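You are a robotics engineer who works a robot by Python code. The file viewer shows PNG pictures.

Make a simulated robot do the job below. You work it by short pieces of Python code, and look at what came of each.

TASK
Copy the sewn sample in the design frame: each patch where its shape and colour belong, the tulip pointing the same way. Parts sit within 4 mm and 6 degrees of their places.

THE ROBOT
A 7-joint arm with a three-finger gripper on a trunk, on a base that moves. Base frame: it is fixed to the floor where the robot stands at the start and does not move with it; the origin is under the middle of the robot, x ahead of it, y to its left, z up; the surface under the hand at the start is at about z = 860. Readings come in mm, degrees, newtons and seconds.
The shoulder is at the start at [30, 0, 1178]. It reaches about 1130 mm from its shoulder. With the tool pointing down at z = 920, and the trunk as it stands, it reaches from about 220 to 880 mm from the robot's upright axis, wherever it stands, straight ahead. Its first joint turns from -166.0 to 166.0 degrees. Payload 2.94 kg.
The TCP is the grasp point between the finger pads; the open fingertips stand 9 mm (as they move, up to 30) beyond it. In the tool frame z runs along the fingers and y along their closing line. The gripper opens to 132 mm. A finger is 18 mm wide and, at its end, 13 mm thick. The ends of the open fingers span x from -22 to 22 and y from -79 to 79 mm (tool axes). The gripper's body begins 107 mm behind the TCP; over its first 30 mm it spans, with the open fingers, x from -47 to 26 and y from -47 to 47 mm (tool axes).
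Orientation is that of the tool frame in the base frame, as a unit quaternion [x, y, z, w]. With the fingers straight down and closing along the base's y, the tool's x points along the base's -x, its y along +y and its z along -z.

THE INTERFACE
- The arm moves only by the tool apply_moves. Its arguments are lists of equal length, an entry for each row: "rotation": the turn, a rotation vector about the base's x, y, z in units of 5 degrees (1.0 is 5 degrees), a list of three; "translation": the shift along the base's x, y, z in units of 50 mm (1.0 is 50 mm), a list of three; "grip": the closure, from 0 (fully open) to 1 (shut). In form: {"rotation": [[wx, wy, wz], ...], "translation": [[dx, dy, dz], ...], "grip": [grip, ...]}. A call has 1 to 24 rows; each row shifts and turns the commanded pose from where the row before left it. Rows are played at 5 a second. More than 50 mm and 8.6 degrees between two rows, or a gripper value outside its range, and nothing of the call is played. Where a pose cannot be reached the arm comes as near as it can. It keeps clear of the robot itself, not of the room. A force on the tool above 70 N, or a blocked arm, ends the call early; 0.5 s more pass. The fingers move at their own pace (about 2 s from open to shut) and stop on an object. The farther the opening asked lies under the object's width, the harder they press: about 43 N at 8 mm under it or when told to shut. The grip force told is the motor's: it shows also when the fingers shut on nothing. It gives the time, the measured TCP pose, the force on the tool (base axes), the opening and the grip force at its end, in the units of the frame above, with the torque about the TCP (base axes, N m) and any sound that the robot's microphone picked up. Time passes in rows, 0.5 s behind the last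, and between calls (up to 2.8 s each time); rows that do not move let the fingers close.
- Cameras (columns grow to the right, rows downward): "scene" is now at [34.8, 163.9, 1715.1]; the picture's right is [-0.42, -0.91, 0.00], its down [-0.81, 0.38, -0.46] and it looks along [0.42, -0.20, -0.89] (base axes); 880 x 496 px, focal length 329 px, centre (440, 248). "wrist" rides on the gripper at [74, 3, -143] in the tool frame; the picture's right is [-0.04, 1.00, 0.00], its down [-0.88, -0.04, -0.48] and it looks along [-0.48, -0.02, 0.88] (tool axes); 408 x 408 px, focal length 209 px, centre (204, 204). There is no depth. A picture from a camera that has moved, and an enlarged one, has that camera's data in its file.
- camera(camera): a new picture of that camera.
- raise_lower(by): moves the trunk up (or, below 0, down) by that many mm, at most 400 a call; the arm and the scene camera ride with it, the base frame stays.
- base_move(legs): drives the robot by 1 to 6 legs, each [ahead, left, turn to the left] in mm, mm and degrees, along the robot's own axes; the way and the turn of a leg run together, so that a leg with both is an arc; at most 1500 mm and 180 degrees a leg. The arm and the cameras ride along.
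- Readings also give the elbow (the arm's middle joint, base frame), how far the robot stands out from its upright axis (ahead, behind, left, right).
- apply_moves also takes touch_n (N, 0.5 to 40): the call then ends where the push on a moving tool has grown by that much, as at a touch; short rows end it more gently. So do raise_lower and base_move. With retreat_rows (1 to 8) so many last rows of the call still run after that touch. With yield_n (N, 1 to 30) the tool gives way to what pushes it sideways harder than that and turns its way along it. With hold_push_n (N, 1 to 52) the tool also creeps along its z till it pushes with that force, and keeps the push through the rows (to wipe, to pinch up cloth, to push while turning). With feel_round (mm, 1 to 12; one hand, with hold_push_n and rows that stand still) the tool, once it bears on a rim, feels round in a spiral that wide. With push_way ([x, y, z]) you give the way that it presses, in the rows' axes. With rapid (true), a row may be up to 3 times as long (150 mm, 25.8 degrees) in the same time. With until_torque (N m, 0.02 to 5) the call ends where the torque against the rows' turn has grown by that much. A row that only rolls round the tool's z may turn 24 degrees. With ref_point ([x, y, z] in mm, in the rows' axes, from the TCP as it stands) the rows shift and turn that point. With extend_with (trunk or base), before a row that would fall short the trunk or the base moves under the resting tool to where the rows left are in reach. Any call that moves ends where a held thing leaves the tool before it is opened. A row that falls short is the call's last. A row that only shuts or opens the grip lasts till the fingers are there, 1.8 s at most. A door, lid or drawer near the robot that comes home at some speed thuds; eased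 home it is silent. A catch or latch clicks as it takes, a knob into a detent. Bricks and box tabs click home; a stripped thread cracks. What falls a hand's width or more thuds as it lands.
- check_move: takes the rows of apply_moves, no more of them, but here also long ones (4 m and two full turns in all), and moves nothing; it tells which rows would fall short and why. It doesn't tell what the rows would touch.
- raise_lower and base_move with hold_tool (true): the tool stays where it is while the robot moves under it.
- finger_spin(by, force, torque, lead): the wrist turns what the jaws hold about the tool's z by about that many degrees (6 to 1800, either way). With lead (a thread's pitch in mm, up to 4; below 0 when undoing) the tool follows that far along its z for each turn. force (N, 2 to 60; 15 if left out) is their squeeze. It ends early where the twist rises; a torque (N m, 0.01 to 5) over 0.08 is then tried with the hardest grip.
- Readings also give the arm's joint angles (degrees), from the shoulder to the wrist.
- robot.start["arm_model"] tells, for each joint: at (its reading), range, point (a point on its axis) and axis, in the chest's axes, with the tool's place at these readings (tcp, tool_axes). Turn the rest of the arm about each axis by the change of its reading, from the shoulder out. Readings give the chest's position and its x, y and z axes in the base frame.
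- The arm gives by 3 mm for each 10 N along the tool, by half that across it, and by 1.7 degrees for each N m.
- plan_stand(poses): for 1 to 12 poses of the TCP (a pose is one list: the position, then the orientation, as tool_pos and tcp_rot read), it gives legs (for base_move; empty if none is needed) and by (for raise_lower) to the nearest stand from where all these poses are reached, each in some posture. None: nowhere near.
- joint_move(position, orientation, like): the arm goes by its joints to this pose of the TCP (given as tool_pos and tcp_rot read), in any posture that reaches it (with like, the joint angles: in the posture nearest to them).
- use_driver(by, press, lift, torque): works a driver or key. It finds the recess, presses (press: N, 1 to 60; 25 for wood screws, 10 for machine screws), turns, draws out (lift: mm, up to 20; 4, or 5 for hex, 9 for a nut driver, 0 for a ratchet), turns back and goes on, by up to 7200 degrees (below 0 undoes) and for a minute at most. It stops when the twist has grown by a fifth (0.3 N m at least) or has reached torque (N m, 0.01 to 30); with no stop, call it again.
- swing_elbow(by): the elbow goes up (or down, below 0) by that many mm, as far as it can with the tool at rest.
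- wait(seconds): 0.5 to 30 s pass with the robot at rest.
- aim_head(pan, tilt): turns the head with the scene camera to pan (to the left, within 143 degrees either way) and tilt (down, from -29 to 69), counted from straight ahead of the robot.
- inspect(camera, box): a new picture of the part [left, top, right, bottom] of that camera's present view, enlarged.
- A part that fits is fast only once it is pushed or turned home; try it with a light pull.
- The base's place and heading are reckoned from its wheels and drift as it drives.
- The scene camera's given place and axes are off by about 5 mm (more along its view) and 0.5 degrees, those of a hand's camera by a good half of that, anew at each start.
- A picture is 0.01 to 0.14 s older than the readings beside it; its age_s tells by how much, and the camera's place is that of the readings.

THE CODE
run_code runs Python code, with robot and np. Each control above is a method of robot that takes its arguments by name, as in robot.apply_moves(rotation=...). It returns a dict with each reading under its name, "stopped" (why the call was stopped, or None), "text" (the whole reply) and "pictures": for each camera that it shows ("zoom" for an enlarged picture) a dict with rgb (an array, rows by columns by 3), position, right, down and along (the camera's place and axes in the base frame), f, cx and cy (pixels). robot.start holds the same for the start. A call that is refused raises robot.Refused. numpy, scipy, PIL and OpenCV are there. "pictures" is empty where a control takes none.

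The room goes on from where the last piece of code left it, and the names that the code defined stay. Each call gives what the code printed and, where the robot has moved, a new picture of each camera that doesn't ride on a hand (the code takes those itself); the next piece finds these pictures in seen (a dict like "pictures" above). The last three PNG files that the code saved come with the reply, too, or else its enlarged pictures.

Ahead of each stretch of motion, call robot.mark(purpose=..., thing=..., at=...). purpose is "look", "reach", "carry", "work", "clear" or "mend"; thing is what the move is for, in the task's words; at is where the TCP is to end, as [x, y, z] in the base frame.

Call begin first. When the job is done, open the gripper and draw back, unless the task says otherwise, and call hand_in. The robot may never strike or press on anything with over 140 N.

Request:
begin()

```text
The code runs in /workdir/runs/start0.
clock: 0.0
tool_pos: [486.1, -2.2, 1132.8]
tcp_rot: [0.0, 1.0, -0.001, -0.001]
wrist_force: [-0.3, 0.0, 0.6]
wrist_torque: [0.0, 0.0, 0.03]
gripper_width: 132.0
finger_force: 0.0
joint angles: [0.4, -3.3, 19.4, 108.6, 0.0, 55.2, -0.4]
elbow: [119.1, -3.6, 1604.1]
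trunk travel left (down, up): [-242.0, 298.0]
robot x, y, heading: [2.5, -1.4, 0.2]
stands out: [537.0, 270.0, 275.0, 270.0]
chest position: [4.4, 1.6, 1177.5]
chest axes: [[1.0, 0.0, -0.0033], [0.0, 1.0, -0.0009], [0.0033, 0.0009, 1.0]]
head pan, tilt: [-25.0, 62.5]
at 0 s; pictures: scene
```

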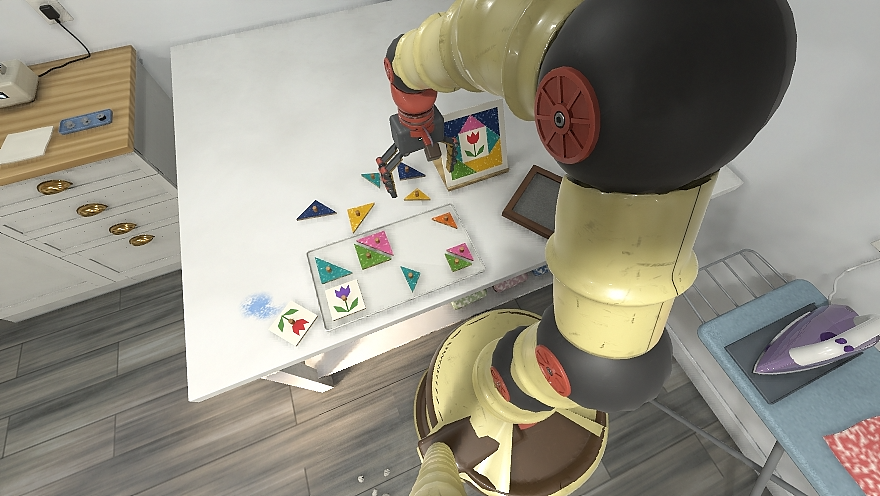

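```python
from PIL import Image
print(robot.start.keys())
print(robot.start['arm_model'])
p=robot.start['pictures']['scene']
print({k:v for k,v in p.items() if k!='rgb'})
def save(p,name,s=1):
    im=Image.fromarray(np.asarray(p['rgb']).astype(np.uint8))
    if s!=1: im=im.resize((int(im.width*s),int(im.height*s)),Image.LANCZOS)
    im.save(name)
r=robot.camera(camera='wrist'); w0=r['pictures']['wrist']; save(w0,'w0.png',2)
print({k:v for k,v in w0.items() if k!='rgb'})
r=robot.inspect(camera='scene',box=[420,90,530,200]); z1=r['pictures']['zoom']; save(z1,'z1.png'); print(r['text'])
print({k:v for k,v in z1.items() if k!='rgb'}, z1['rgb'].shape)
r=robot.inspect(camera='scene',box=[260,150,500,350]); z2=r['pictures']['zoom']; save(z2,'z2.png')
```

```text
dict_keys(['stopped', 'text', 'clock', 'tool_pos', 'tcp_rot', 'wrist_force', 'wrist_torque', 'gripper_width', 'finger_force', 'joint angles', 'elbow', 'trunk travel left (down, up)', 'robot x, y, heading', 'stands out', 'chest position', 'chest axes', 'head pan, tilt', 'pictures', 'arm_model'])
{'at': [0.44, -3.32, 19.39, 108.59, 0.0, 55.22, -0.44], 'range': [[-164.0, 164.0], [-84.0, 118.0], [-26.0, 95.0], [2.0, 147.0], [-164.0, 164.0], [-115.0, 115.0], [-172.0, 172.0]], 'point': [[26.7, -0.9, -176.8], [26.1, -1.1, 1.2], [12.5, -1.2, 224.3], [113.6, -2.1, 428.0], [246.0, -3.1, 387.5], [477.5, -4.8, 228.7], [477.9, -4.7, 158.7]], 'axis': [[0.0033, 0.0009, -1.0], [0.0077, 1.0, 0.0009], [0.0077, 1.0, 0.0009], [0.0077, 1.0, 0.0009], [0.8244, -0.0058, -0.5659], [0.0076, 1.0, 0.0009], [0.0055, 0.0009, -1.0]], 'slides': [False, False, False, False, False, False, False], 'tcp': [479.0, -4.5, -39.3], 'tool_axes': [[-1.0, -0.0001, -0.0055], [-0.0001, 1.0, 0.0009], [0.0055, 0.0009, -1.0]]}
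{'position': array([  34.8,  163.9, 1715.1]), 'right': array([-0.4232, -0.906 ,  0.0022]), 'down': array([-0.8052,  0.375 , -0.4593]), 'along': array([ 0.4153, -0.1962, -0.8883]), 'f': 329.1, 'cx': 440.0, 'cy': 248.0, 'age_s': 0.022}
{'position': array([4.1390e+02, 3.0000e-01, 1.2774e+03]), 'right': array([ 0.044 ,  0.9991, -0.0014]), 'down': array([ 0.8792, -0.0381,  0.4749]), 'along': array([ 0.4745, -0.0222, -0.88  ]), 'f': 209.3, 'cx': 204.0, 'cy': 204.0, 'age_s': 0.033}
4.51 times; it has an f, cx and cy of its own
{'position': array([  34.8,  163.9, 1715.1]), 'right': array([-0.4232, -0.906 ,  0.0022]), 'down': array([-0.8052,  0.375 , -0.4593]), 'along': array([ 0.4153, -0.1962, -0.8883]), 'f': 1484.0, 'cx': 282.2, 'cy': 712.4, 'age_s': 0.022} (496, 880, 3)
at 0 s; pictures: w0.png, z1.png, z2.png
```

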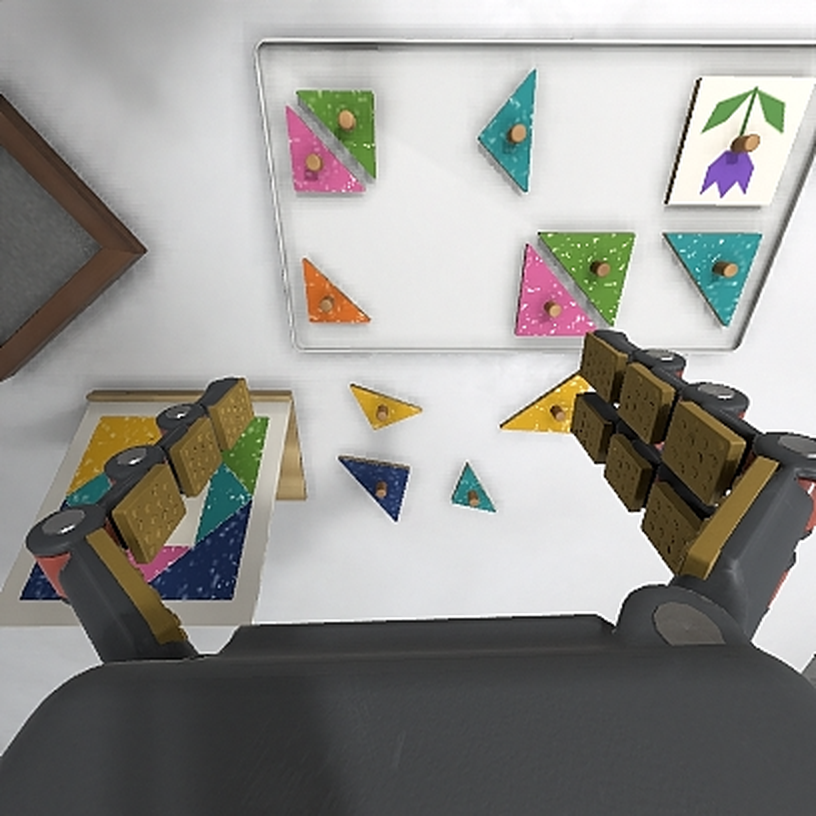

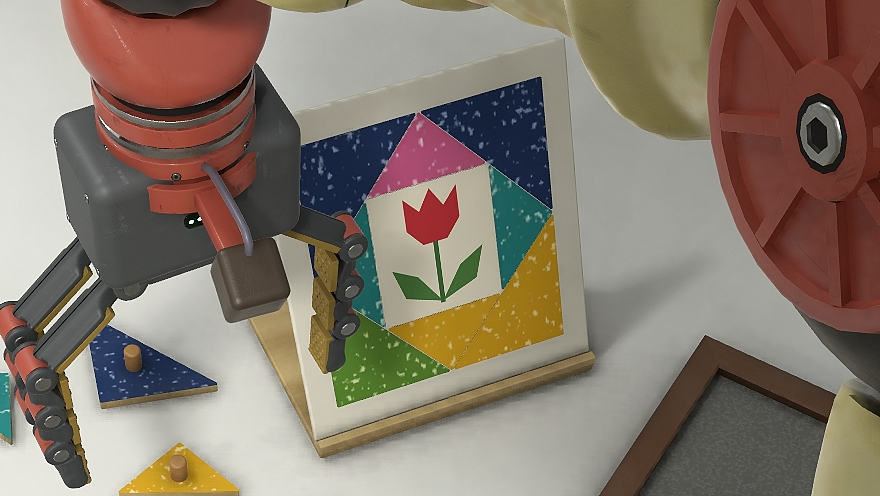

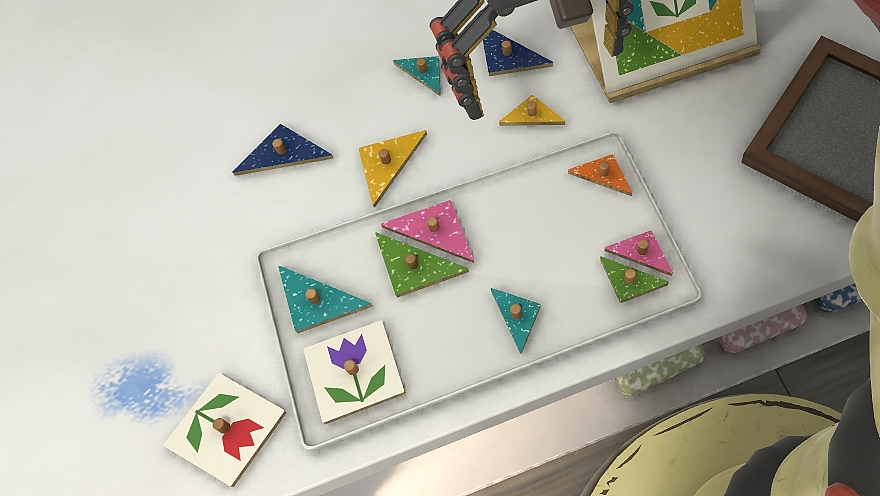

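```python
import cv2
from scipy.spatial.transform import Rotation as Rot
def proj(p,P):
    d=np.asarray(P,float)-p['position']
    z=d@p['along']
    return np.stack([p['cx']+p['f']*(d@p['right'])/z, p['cy']+p['f']*(d@p['down'])/z],-1)
def ray(p,uv):
    uv=np.asarray(uv,float)
    return p['along']+((uv[...,0:1]-p['cx'])/p['f'])*p['right']+((uv[...,1:2]-p['cy'])/p['f'])*p['down']
def back(p,uv,z):
    d=ray(p,uv); t=(z-p['position'][2])/d[...,2:3]
    return p['position']+t*d
def ortho(p,x0,x1,y0,y1,z,s=2,grid=50):
    # picture: up = +x, left=+y
    H=int((x1-x0)*s);W=int((y1-y0)*s)
    X=x1-(np.arange(H))/s; Y=y1-(np.arange(W))/s
    P=np.stack(np.broadcast_arrays(X[:,None],Y[None,:],z),-1)
    uv=proj(p,P).astype(np.float32)-0.5
    im=cv2.remap(np.asarray(p['rgb']).astype(np.uint8),uv[...,0],uv[...,1],cv2.INTER_CUBIC)
    if grid:
        im=im.copy()
        for x in range(int(np.ceil(x0/grid))*grid,int(x1)+1,grid):
            r=int((x1-x)*s); cv2.line(im,(0,r),(12,r),(255,0,0),1); cv2.putText(im,str(x),(14,r+4),0,0.4,(255,0,0),1)
        for y in range(int(np.ceil(y0/grid))*grid,int(y1)+1,grid):
            c=int((y1-y)*s); cv2.line(im,(c,0),(c,12),(255,0,0),1); cv2.putText(im,str(y),(c-12,24),0,0.4,(255,0,0),1)
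    return im
Image.fromarray(ortho(z2,280,720,-300,420,868,1.6)).save('o1.png')
Image.fromarray(ortho(w0,280,720,-400,320,868,1.6)).save('o2.png')
r=robot.inspect(camera='scene',box=[480,150,580,250]); z3=r['pictures']['zoom']; save(z3,'z3.png')
```

```text
at 0 s; pictures: o1.png, o2.png, z3.png
```

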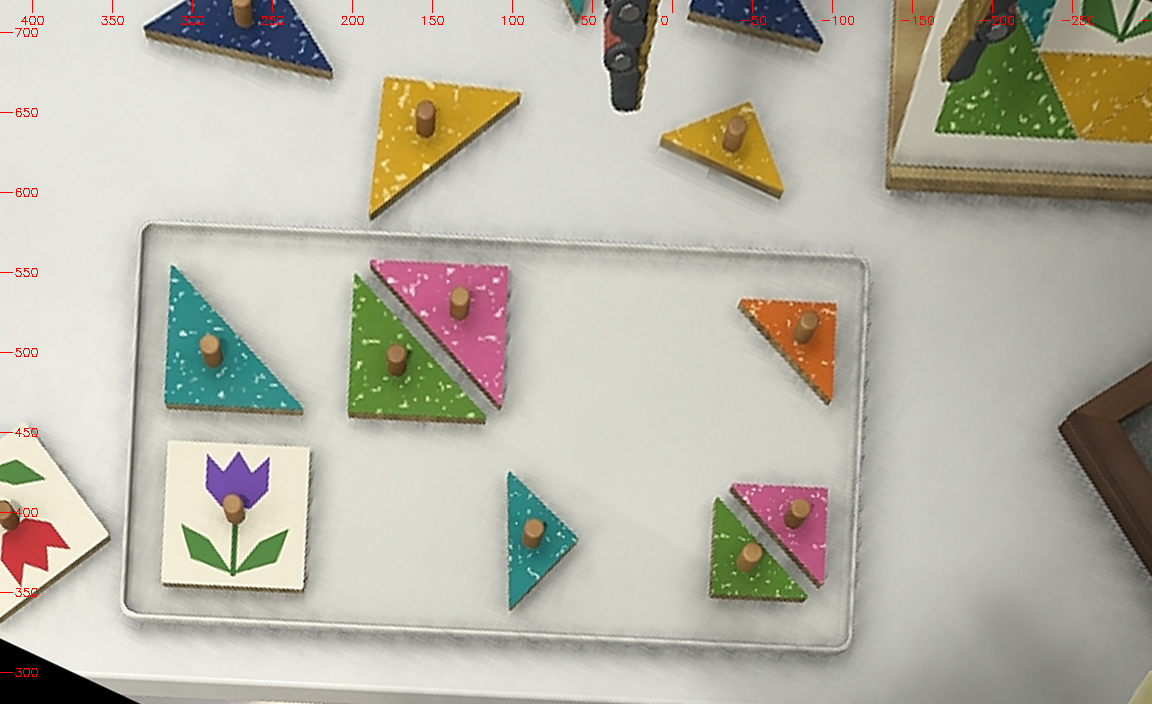

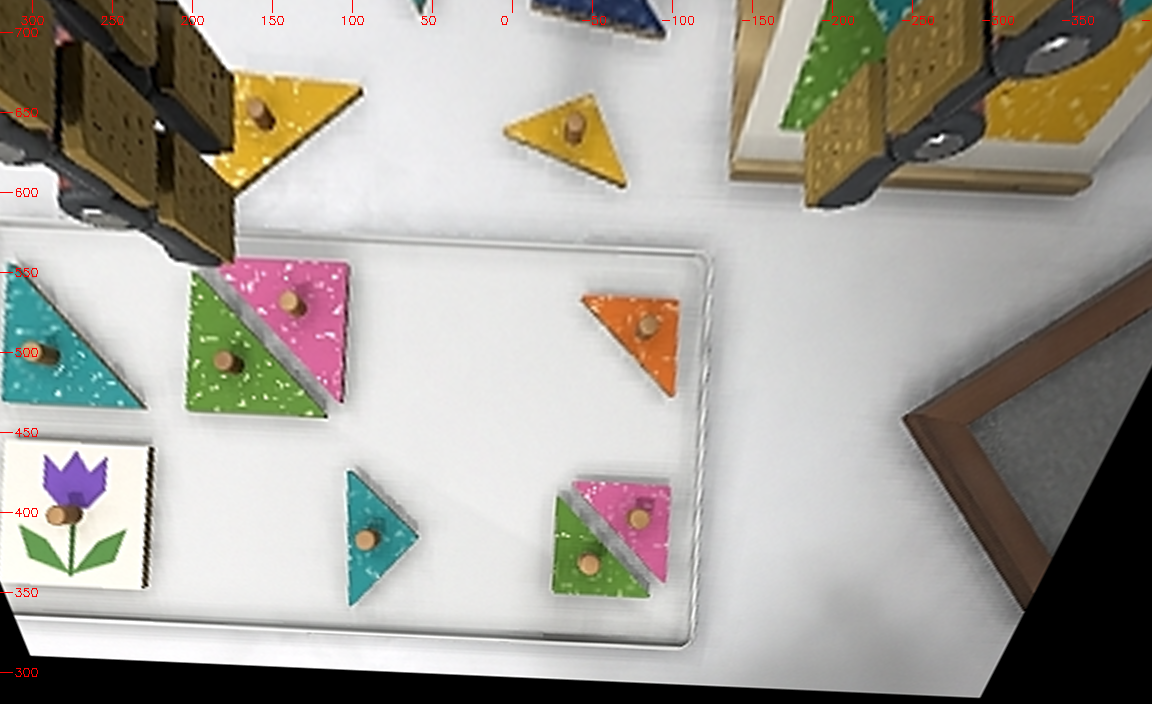

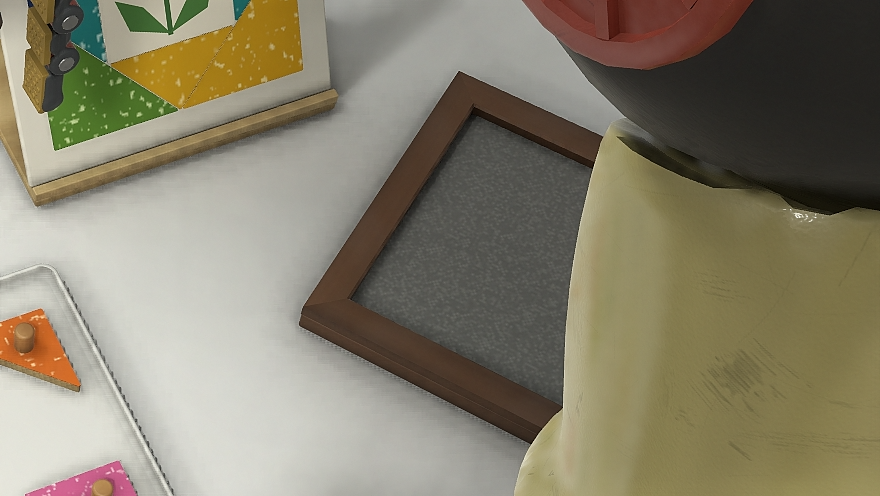

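```python
import time, pickle
def mosaic(cam,k=4,box=None):
    W,H=(408,408) if cam=='wrist' else (880,496)
    if box is None: box=[0,0,W,H]
    tw,th=W//k,H//k
    out=np.zeros(((box[3]-box[1])*k,(box[2]-box[0])*k,3),np.uint8)
    ys=list(range(box[1],box[3],th)); xs=list(range(box[0],box[2],tw))
    for y in ys:
        for x in xs:
            y=min(y,H-th); x=min(x,W-tw)
            z=robot.inspect(camera=cam,box=[x,y,x+tw,y+th])['pictures']['zoom']
            ox=(x-box[0])*k; oy=(y-box[1])*k
            a=np.asarray(z['rgb'])
            sx=max(0,-ox); sy=max(0,-oy)
            a=a[sy:,sx:]; 
            h=min(a.shape[0],out.shape[0]-oy-sy); w=min(a.shape[1],out.shape[1]-ox-sx)
            out[oy+sy:oy+sy+h,ox+sx:ox+sx+w]=a[:h,:w]
            cx=z['cx']+ox; cy=z['cy']+oy
    p={k_:v for k_,v in z.items()}; p['rgb']=out; p['cx']=cx;p['cy']=cy
    return p
t=time.time()
W0=mosaic('wrist',4); print(time.time()-t,{k:v for k,v in W0.items() if k!='rgb'})
S0=mosaic('scene',4,[200,90,640,360]); print(time.time()-t,{k:v for k,v in S0.items() if k!='rgb'})
save(W0,'W0.png'); save(S0,'S0.png')
```

```text
5.321589708328247 {'position': array([4.1390e+02, 3.0000e-01, 1.2774e+03]), 'right': array([ 0.044 ,  0.9991, -0.0014]), 'down': array([ 0.8792, -0.0381,  0.4749]), 'along': array([ 0.4745, -0.0222, -0.88  ]), 'f': 837.3, 'cx': 816.0, 'cy': 816.0, 'age_s': 0.033}
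10.30355978012085 {'position': array([  34.8,  163.9, 1715.1]), 'right': array([-0.4232, -0.906 ,  0.0022]), 'down': array([-0.8052,  0.375 , -0.4593]), 'along': array([ 0.4153, -0.1962, -0.8883]), 'f': 1316.5, 'cx': 960.0, 'cy': 632.0, 'age_s': 0.022}
at 0 s; pictures: W0.png, S0.png
```

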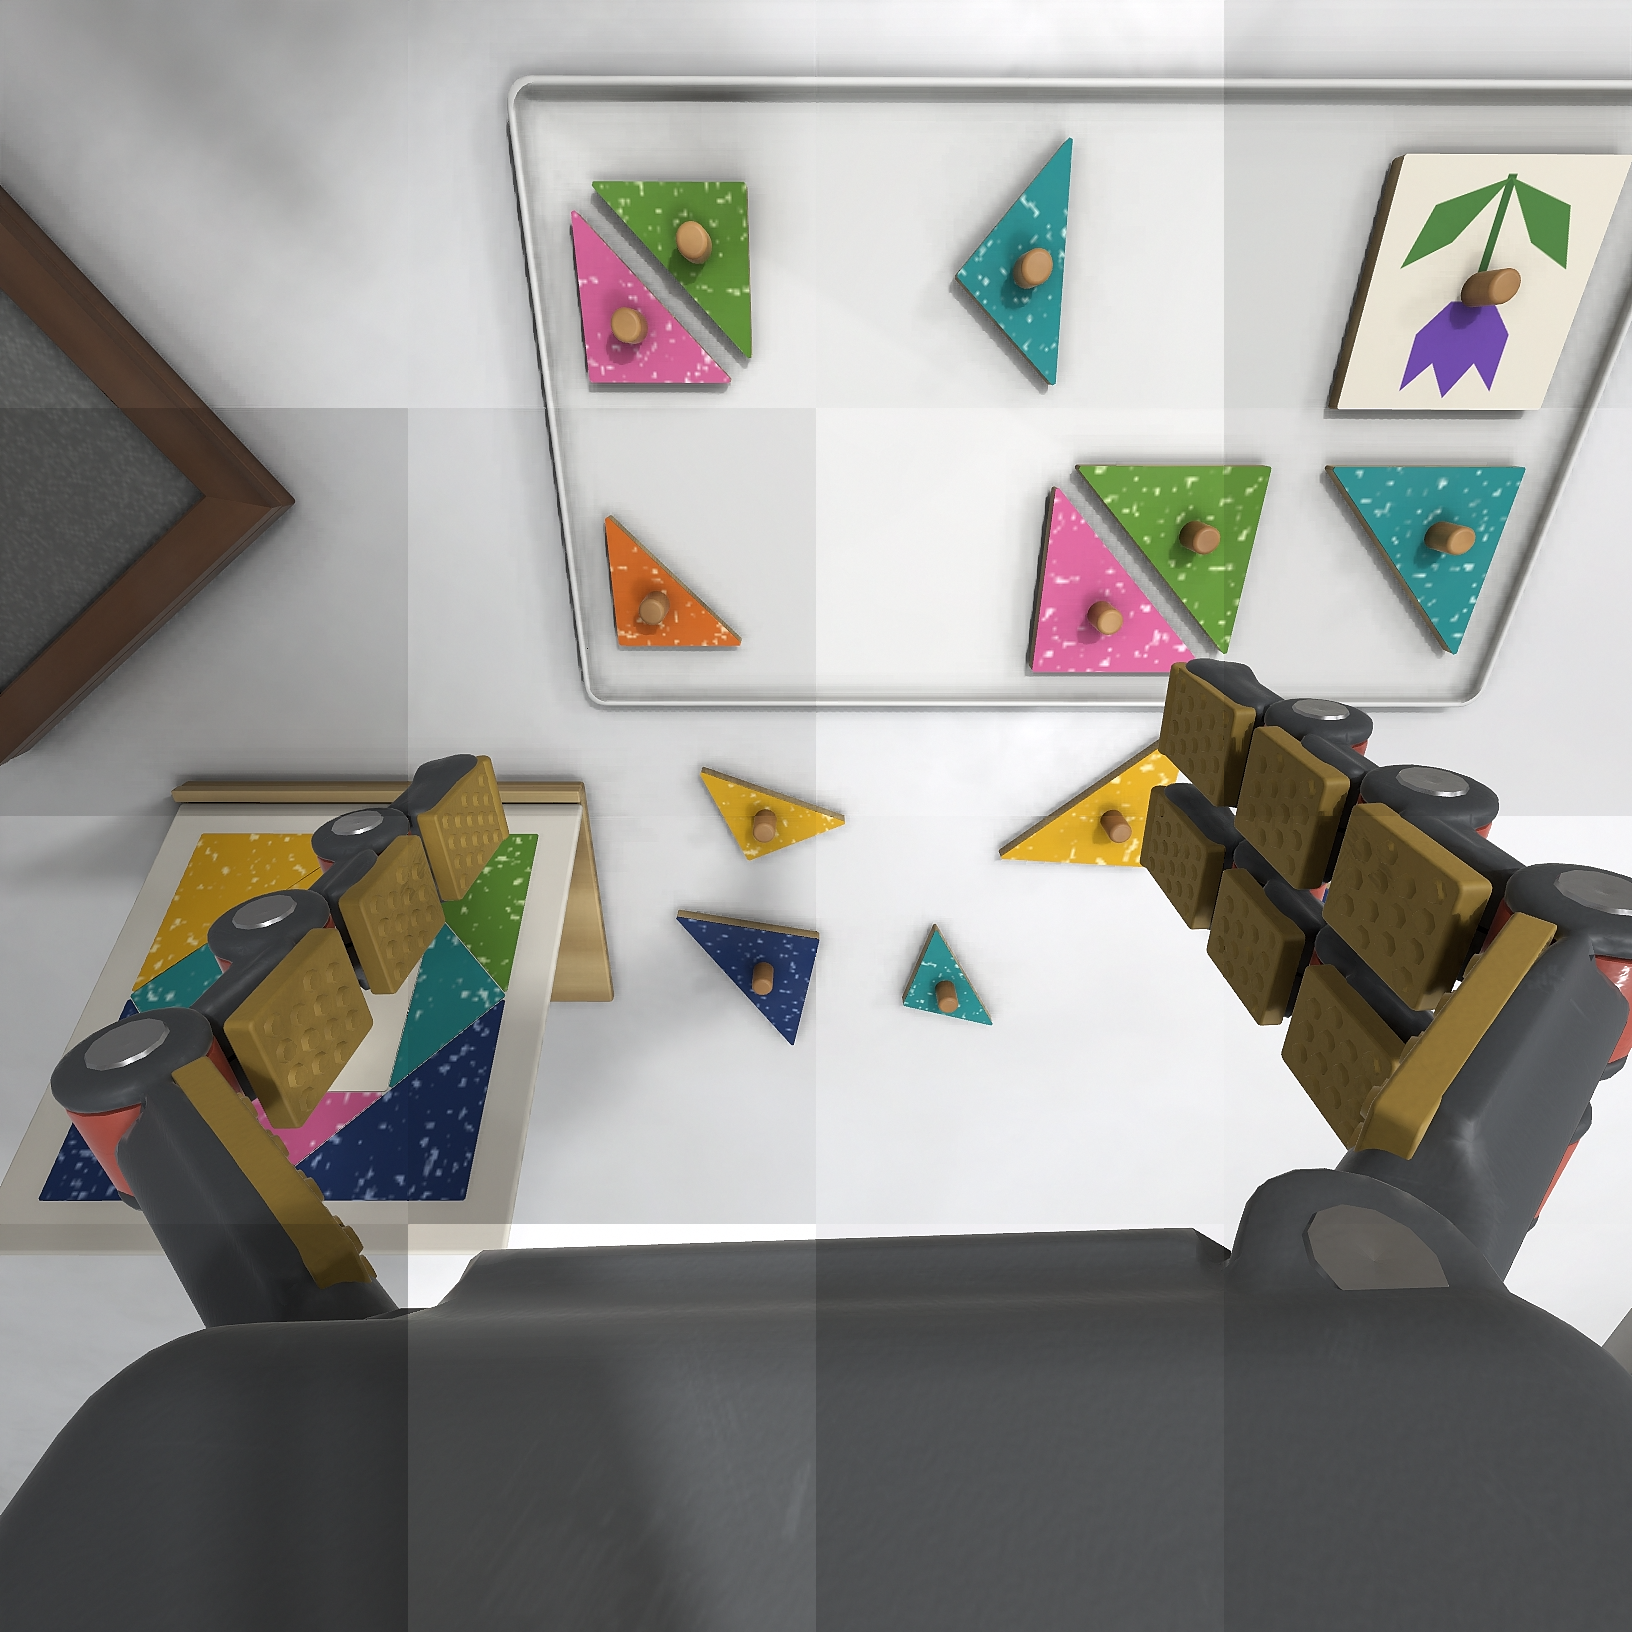

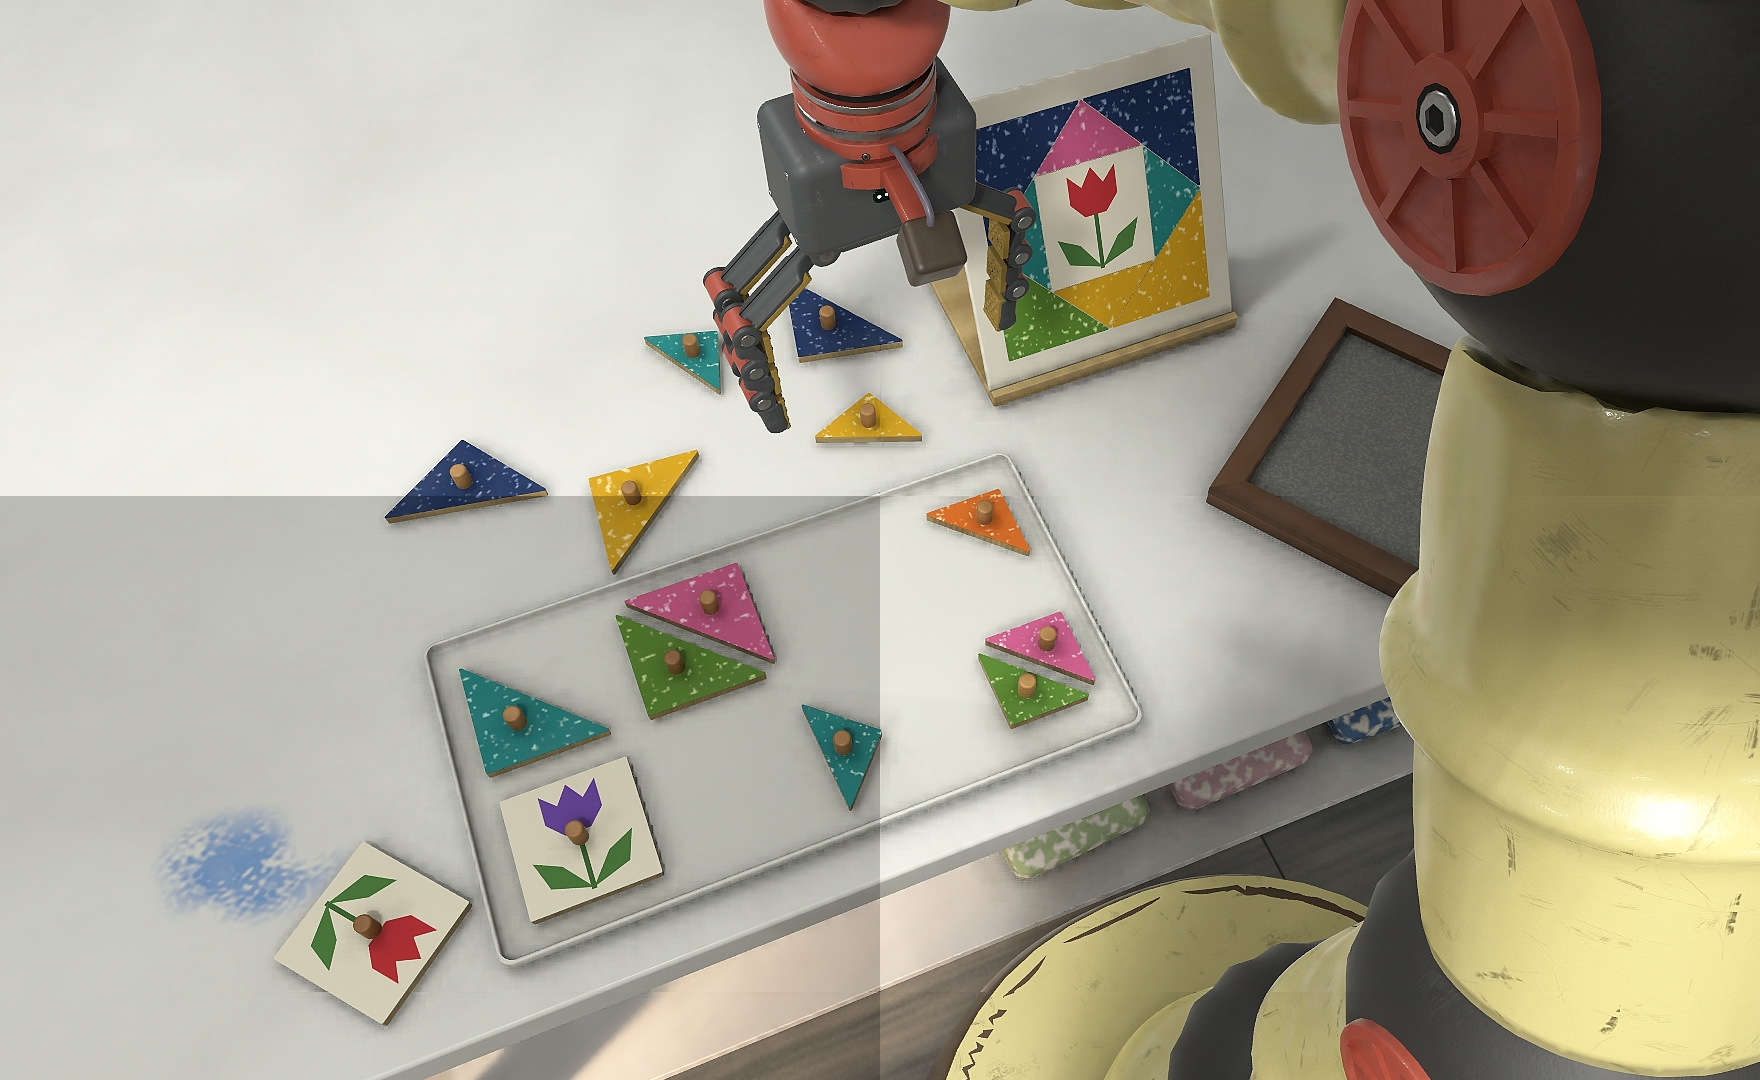

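```python
from scipy.optimize import least_squares
from scipy.ndimage import map_coordinates
def u(a): a=np.radians(a); return np.array([np.cos(a),np.sin(a)])
def R2(a): a=np.radians(a); return np.array([[np.cos(a),-np.sin(a)],[np.sin(a),np.cos(a)]])
def wrap(a): return (a+180)%360-180
SZ={'L':61.8,'S':43.2,'Q':44.25}   # triangle: height over hypotenuse; square: half side
def local(kind,s=None):
    s=SZ[kind] if s is None else s
    if kind=='Q' or kind=='F': return np.array([[s,s],[-s,s],[-s,-s],[s,-s]])
    return np.array([[2*s/3,0],[-s/3,s],[-s/3,-s]])
def verts(kind,pose,s=None):
    v=local(kind,s)@R2(pose[2]).T+pose[:2]
    return np.c_[v,np.full(len(v),pose[3])]
def tri_pose(p,apex,a,b,z):
    A,B,C=back(p,np.array([apex,a,b],float),z)
    c=(A+B+C)/3; d=A-(B+C)/2
    return np.array([c[0],c[1],np.degrees(np.arctan2(d[1],d[0])),z])
def sq_pose(p,pts,z): # first two: flower side
    P=back(p,np.array(pts,float),z); c=P.mean(0); d=P[:2].mean(0)-c
    return np.array([c[0],c[1],np.degrees(np.arctan2(d[1],d[0])),z])
Z=868
PC={
'navy1':('L',tri_pose(S0,(463,440),(385,518),(548,490),Z)),
'navy2':('L',tri_pose(W0,(819,938),(677,916),(794,1046),Z)),
'yelL':('L',tri_pose(S0,(589,480),(698,450),(613,569),Z)),
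'yelS':('S',tri_pose(S0,(869,393),(815,437),(922,436),Z)),
'teal2':('S',tri_pose(W0,(903,1004),(935,927),(993,1025),Z)),
'red':('Q',sq_pose(S0,[(470,902),(385,1021),(275,957),(364,841)],Z)),
'grnL':('L',tri_pose(S0,(651,715),(616,615),(766,674),Z)),
'pinkL':('L',tri_pose(S0,(737,563),(625,601),(773,658),Z)),
'tealL':('L',tri_pose(S0,(488,773),(459,668),(610,730),Z)),
'teal1':('S',tri_pose(S0,(882,730),(802,704),(850,807),Z)),
'pinkS':('S',tri_pose(S0,(1061,612),(986,640),(1095,680),Z)),
'grnS':('S',tri_pose(S0,(1011,724),(978,654),(1089,695),Z)),
'orgS':('S',tri_pose(S0,(999,489),(927,515),(1030,550),Z)),
'purp':('Q',sq_pose(S0,[(499,801),(627,757),(662,872),(531,920)],Z)),
}
ONTRAY={'grnL','pinkL','tealL','teal1','pinkS','grnS','orgS','purp'}
def samp(img,uv):
    return np.stack([map_coordinates(img[...,c],[uv[...,1]-0.5,uv[...,0]-0.5],order=1,mode='nearest',output=float) for c in range(3)],-1)
def edges_px(p,q,rad=8,n=40,tol=38,t0=0.08):
    """q: polygon in px. returns list per edge of subpixel edge points (top face colour -> other)"""
    img=p['rgb']; H,W=img.shape[:2]; c=q.mean(0); out=[]
    for i in range(len(q)):
        a,b=q[i],q[(i+1)%len(q)]; d=(b-a)/np.linalg.norm(b-a); nn=np.array([d[1],-d[0]])
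        if nn@(a-c)<0: nn=-nn
        ts=np.linspace(t0,1-t0,n); base=a+ts[:,None]*(b-a)
        ok=(base[:,0]>rad+5)&(base[:,0]<W-rad-5)&(base[:,1]>rad+5)&(base[:,1]<H-rad-5)
        base=base[ok]; pts=[]
        ss=np.arange(-rad-3,rad+4.01,0.25)
        # face colour
        ins=np.concatenate([c+(q[j]+np.linspace(0,1,30)[:,None]*(q[(j+1)%len(q)]-q[j])-c)*0.8 for j in range(len(q))])
        ins=ins[(ins[:,0]>0)&(ins[:,0]<W)&(ins[:,1]>0)&(ins[:,1]<H)]
        if len(ins)<5 or len(base)<4: out.append(np.zeros((0,2))); continue
        col=edges_px.col if edges_px.col is not None else np.median(samp(img,ins),0)
        cn=col/np.linalg.norm(col)
        for P in base:
            pr=samp(img,P+ss[:,None]*nn)
            c0=np.median(pr[:12],0); g=np.linalg.norm(c0)/np.linalg.norm(col)
            if np.linalg.norm(c0/np.linalg.norm(c0)-cn)>0.13 or not 0.5<g<1.6: continue
            dist=np.linalg.norm(pr-c0,axis=1)
            k=np.argmax(dist>tol)
            if dist[k]<=tol or k<12 or k>len(ss)-10: continue
            ci=pr[k-8]; co=pr[k+6]; f=(pr[k-8:k+7]-ci)@(co-ci)/max(1,((co-ci)**2).sum())
            j=np.argmax(f>0.5)
            if j==0: continue
            s=ss[k-8+j-1]+0.25*(0.5-f[j-1])/(f[j]-f[j-1])
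            pts.append(P+s*nn)
        pts=np.array(pts).reshape(-1,2)
        out.append(ransac(pts))
    return out
edges_px.col=None
def ransac(pts,th=0.6,mn=7):
    if len(pts)<mn: return np.zeros((0,2))
    best=None
    for i in range(len(pts)):
        for j in range(i+3,len(pts),2):
            d=pts[j]-pts[i]; d/=np.linalg.norm(d); e=np.abs((pts-pts[i])@np.array([d[1],-d[0]]))
            sc=np.maximum(0,1-(e/th)**2).sum()
            if best is None or sc>best[0]: best=(sc,e<th)
    return pts[best[1]] if best[1].sum()>=mn else np.zeros((0,2))
def eres(p,V,E):
    q=proj(p,V); r=[]
    for i,e in enumerate(E):
        if len(e):
            a,b=q[i],q[(i+1)%len(q)]; d=(b-a)/np.linalg.norm(b-a)
            r.append((e-a)@np.array([d[1],-d[0]]))
    return np.concatenate(r) if r else np.zeros(0)
def fit_piece(p,kind,pose,rads=(14,6,4),free_size=True):
    pose=np.array(pose,float); s=SZ[kind]
    for rad in rads:
        E=edges_px(p,proj(p,verts(kind,pose,s)),rad)
        p0=pose.copy()
        def f(x): return np.r_[eres(p,verts(kind,np.r_[x[:3],p0[3]],x[3]),E),(x[:3]-p0[:3])*0.02,(x[3]-SZ[kind])*(0.3 if free_size else 100)]
        o=least_squares(f,np.r_[pose[:3],s],loss='soft_l1'); pose[:3]=o.x[:3]; s=o.x[3]
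    rr=eres(p,verts(kind,pose,s),E)
    return pose,s,E,(np.sqrt((rr**2).mean()) if len(rr) else np.nan)
np.set_printoptions(precision=2,suppress=True,linewidth=160)
PICS={'S0':S0,'W0':W0}; OBS={}
def draw(p,items,name,crop=None,sc=1):
    im=p['rgb'].copy()
    if crop is not None: im=im[crop[1]:crop[3],crop[0]:crop[2]]; o=np.array(crop[:2])
    else: o=np.zeros(2)
    im=cv2.resize(im,None,fx=sc,fy=sc,interpolation=cv2.INTER_CUBIC if sc>1 else cv2.INTER_AREA)
    for E in items:
        for e in E:
            for x in e: cv2.circle(im,tuple(int(v) for v in ((x-o)*sc-0.5)*16),20,(255,0,0),-1,cv2.LINE_AA,4)
    Image.fromarray(im).save(name)
for pn,p in PICS.items():
    for k,(kind,pose) in PC.items():
        if pn=='W0' and k in('red','navy1'): continue
        po,s,E,rms=fit_piece(p,kind,pose); OBS[pn,k]=E
        print(pn,k,po,round(s,2),[len(e) for e in E],round(rms,2))
draw(W0,[E for (a,b),E in OBS.items() if a=='W0'],'a.png',[500,100,1632,1100])
draw(S0,[E for (a,b),E in OBS.items() if a=='S0'],'b.png',[250,250,1150,1050],1.5)
```

```text
S0 navy1 [709.07 267.33 -12.81 868.  ] 62.18 [29, 29, 25] 0.13
S0 navy2 [734.98 -45.71 121.33 868.  ] 62.09 [28, 21, 19] 0.17
S0 yelL [640.08 154.37  38.51 868.  ] 61.81 [33, 27, 27] 0.12
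S0 yelS [630.66 -36.87 -24.08 868.  ] 43.45 [29, 25, 34] 0.12
S0 teal2 [754.6   65.5  -63.59 868.  ] 43.53 [20, 29, 24] 0.19
S0 red [ 394.74  413.94 -142.89  868.  ] 44.31 [40, 38, 40, 39] 0.11
S0 grnL [488.19 171.12 132.26 868.  ] 65.02 [32, 29, 29] 0.16
S0 pinkL [525.97 133.24 -47.8  868.  ] 62.31 [29, 31, 34] 0.15
S0 tealL [496.34 286.95 132.23 868.  ] 62.3 [34, 30, 31] 0.12
S0 teal1 [383.61  87.98 -89.26 868.  ] 44.04 [31, 32, 30] 0.17
S0 pinkS [395.74 -75.83 -47.65 868.  ] 43.72 [26, 33, 32] 0.18
S0 grnS [368.7  -46.08 132.46 868.  ] 43.68 [25, 25, 28] 0.2
S0 orgS [511.13 -81.09 -47.67 868.  ] 43.67 [22, 29, 34] 0.14
S0 purp [398.49 273.    -2.81 868.  ] 44.49 [40, 40, 40, 40] 0.12
W0 navy2 [740.91 -47.09 121.37 868.  ] 62.7 [30, 35, 32] 0.18
W0 yelL [644.09 153.82  38.77 868.  ] 61.8 [0, 27, 29] 0.13
W0 yelS [635.33 -38.08 -23.79 868.  ] 43.77 [32, 32, 35] 0.16
W0 teal2 [760.22  65.02 -63.61 868.  ] 43.81 [24, 28, 30] 0.13
W0 grnL [491.88 173.44 132.38 868.  ] 63.03 [31, 37, 34] 0.2
W0 pinkL [527.97 134.35 -47.66 868.  ] 62.91 [27, 32, 33] 0.13
W0 tealL [497.28 288.7  132.37 868.  ] 62.67 [35, 33, 30] 0.14
W0 teal1 [383.82  88.1  -89.25 868.  ] 44.24 [35, 33, 31] 0.15
W0 pinkS [396.67 -76.93 -47.7  868.  ] 44.28 [32, 32, 36] 0.13
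W0 grnS [369.46 -46.53 132.26 868.  ] 44.48 [33, 34, 33] 0.15
W0 orgS [513.46 -82.39 -47.64 868.  ] 44.42 [32, 32, 35] 0.18
W0 purp [398.82 274.39  -2.7  868.  ] 44.73 [37, 40, 40, 40] 0.2
at 0 s; pictures: a.png, b.png
```

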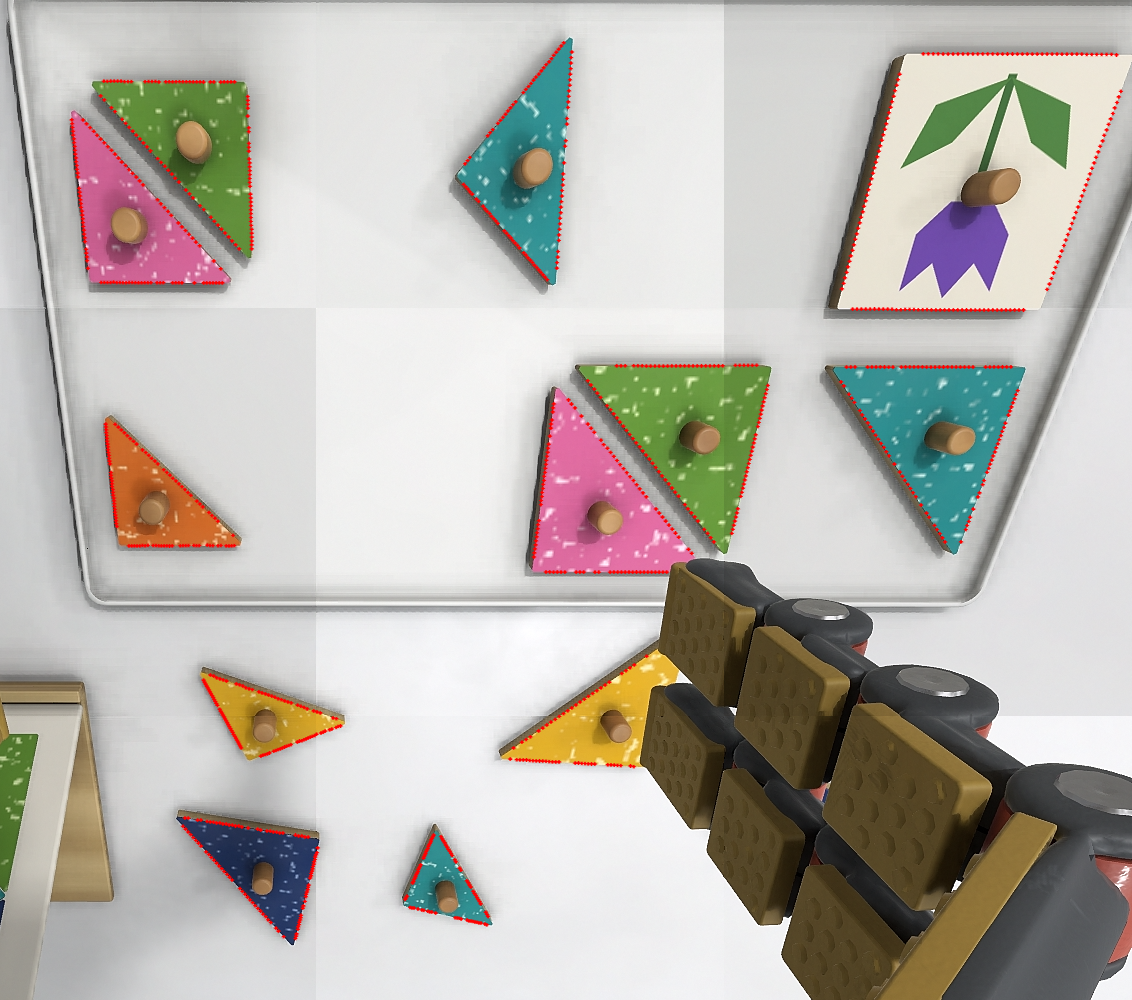

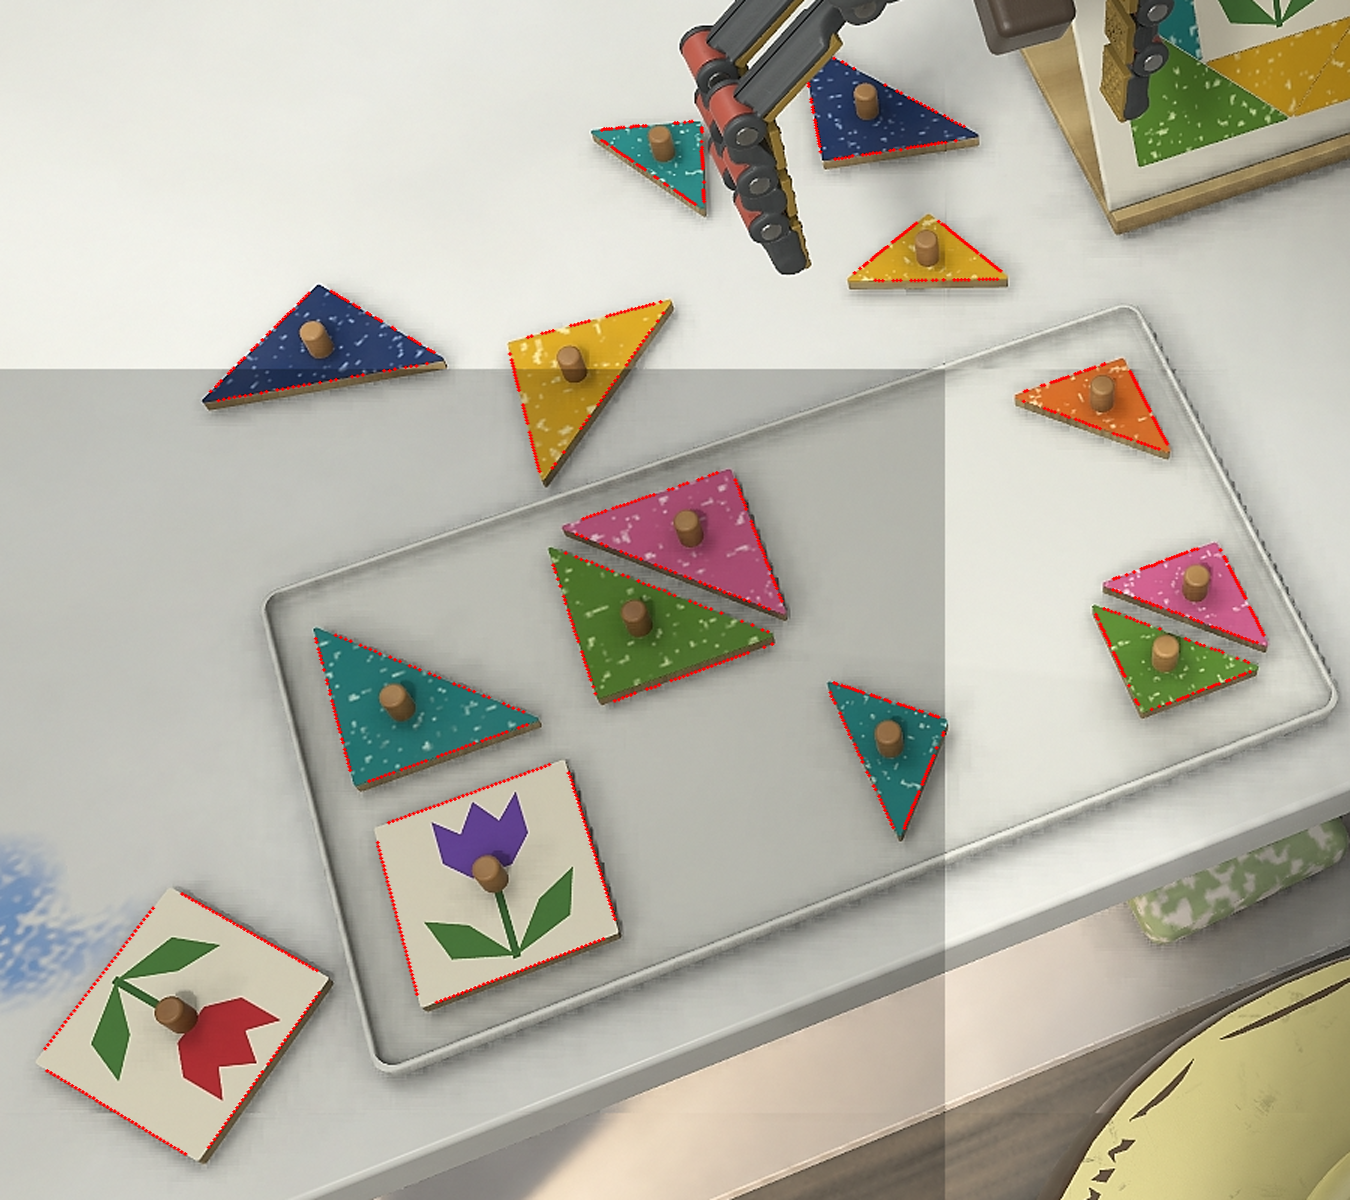

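```python
OBS['S0','grnL'][0]=np.zeros((0,2))
def corr(p,d):
    A=np.stack([p['right'],p['down'],p['along']],1)
    U,_,Vt=np.linalg.svd(A); A=U@Vt
    B=A@Rot.from_rotvec(np.radians(d[3:6])).as_matrix()
    q=dict(p); q['position']=p['position']+A@d[:3]; q['right'],q['down'],q['along']=B.T
    return q
CAL={'W':np.zeros(6),'S':np.zeros(6)}; ZT=[868.,870.]
def BA(verbose=True):
    pn=list(PICS); ks=[k for k in PC if any(b==k for a,b in OBS)]
    x0=np.r_[CAL['W'],CAL['S'],ZT,SZ['L'],SZ['S'],SZ['Q'],np.concatenate([PC[k][1][:3] for k in ks]),np.zeros(6*len(pn))]
    o2=17+3*len(ks)
    def f(x):
        r=[x[:3]/2,x[3:6]/0.3,x[6:9]/np.array([4,4,8]),x[9:12]/0.5]
        cams={}
        for i,n in enumerate(pn):
            e=x[o2+6*i:o2+6*i+6]; r+= [e[:3]/0.25,e[3:]/0.05]
            cams[n]=corr(PICS[n],(x[:6] if n[0]=='W' else x[6:12])+e)
        for (a,b),E in OBS.items():
            i=ks.index(b); kind=PC[b][0]
            V=verts(kind,np.r_[x[17+3*i:20+3*i],x[13] if b in ONTRAY else x[12]],x[14+'LSQ'.index(kind)])
            E2=[e if len(e)==0 else np.array([e[:len(e)//2].mean(0),e[len(e)//2:].mean(0)]) for e in E]
            rr=eres(cams[a],V,E2)/0.35
            r.append(np.sign(rr)*np.sqrt(4*np.log1p(rr**2/4)))
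        return np.concatenate(r)
    o=least_squares(f,x0,method='lm'); x=o.x
    sd=np.sqrt(np.diag(np.linalg.pinv(o.jac.T@o.jac)))
    CAL['W']=x[:6];CAL['S']=x[6:12];ZT[:]=x[12:14]
    for i,c in enumerate('LSQ'): SZ[c]=x[14+i]
    for i,k in enumerate(ks): PC[k]=(PC[k][0],np.r_[x[17+3*i:20+3*i],ZT[k in ONTRAY]])
    print('cost',o.cost,len(o.fun)); print('W',x[:6],sd[:6]);print('S',x[6:12],sd[6:12]);print('z,size',x[12:17],sd[12:17])
    if verbose:
        for i,k in enumerate(ks): print(k,PC[k][1],sd[17+3*i:20+3*i])
        for i,n in enumerate(pn): print(n,x[o2+6*i:o2+6*i+6])
BA()
Sc=corr(S0,CAL['S']);Wc=corr(W0,CAL['W'])
def tri(obs):
    A=np.zeros((3,3));b=np.zeros(3)
    for p,uv in obs:
        d=ray(p,np.array(uv,float)); d/=np.linalg.norm(d); M=np.eye(3)-np.outer(d,d); A+=M;b+=M@p['position']
    X=np.linalg.solve(A,b); return X,[float(np.round(np.linalg.norm(proj(p,X)-uv),1)) for p,uv in obs]
print('frame inner corner',tri([(Sc,(1247,482)),(Wc,(203,497))]))
print(back(Sc,np.array([(1247,482),(1347,327),(1337,298),(1209,486)],float),876))
Image.fromarray(ortho(Sc,250,850,-600,500,868,1.4)).save('o1.png')
```

```text
cost 10.283283013442173 182
W [-0.18  0.13 -0.08  0.14  0.19  0.11] [1.84 1.84 1.98 0.1  0.13 0.22]
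S [-0.55  0.75  0.82  0.22 -0.04 -0.06] [2.39 2.58 7.18 0.1  0.14 0.22]
z,size [871.28 875.34  61.91  43.51  44.13] [5.76 5.63 0.79 0.55 0.56]
navy1 [710.13 267.23 -12.67 871.28] [4.87 4.03 0.41]
navy2 [736.8  -45.13 121.33 871.28] [5.05 2.64 0.33]
yelL [641.34 154.5   38.66 871.28] [3.99 2.88 0.34]
yelS [632.4  -36.28 -23.87 871.28] [3.85 2.35 0.39]
teal2 [756.23  65.89 -63.57 871.28] [5.29 2.65 0.37]
red [ 395.86  412.65 -142.78  871.28] [2.55 5.43 0.34]
grnL [489.77 172.06 132.37 875.34] [2.53 2.81 0.29]
pinkL [525.14 133.49 -47.69 875.34] [2.79 2.52 0.29]
tealL [495.23 285.79 132.33 875.34] [2.73 3.97 0.28]
teal1 [383.53  88.15 -89.25 875.34] [1.98 2.1  0.3 ]
pinkS [396.11 -74.08 -47.66 875.34] [2.03 2.22 0.31]
grnS [369.3  -44.35 132.33 875.34] [1.99 2.04 0.3 ]
orgS [510.73 -79.38 -47.63 875.34] [2.67 2.36 0.34]
purp [398.17 271.81  -2.7  875.34] [2.24 3.77 0.27]
S0 [-0.  0.  0.  0. -0. -0.]
W0 [-0.    0.   -0.    0.    0.01  0.  ]
frame inner corner (array([ 452.72, -272.59,  882.02]), [0.8, 1.5])
[[ 455.37 -275.1   876.  ]
 [ 552.27 -427.35  876.  ]
 [ 581.93 -436.65  876.  ]
 [ 464.41 -246.92  876.  ]]
at 0 s; pictures: o1.png
```

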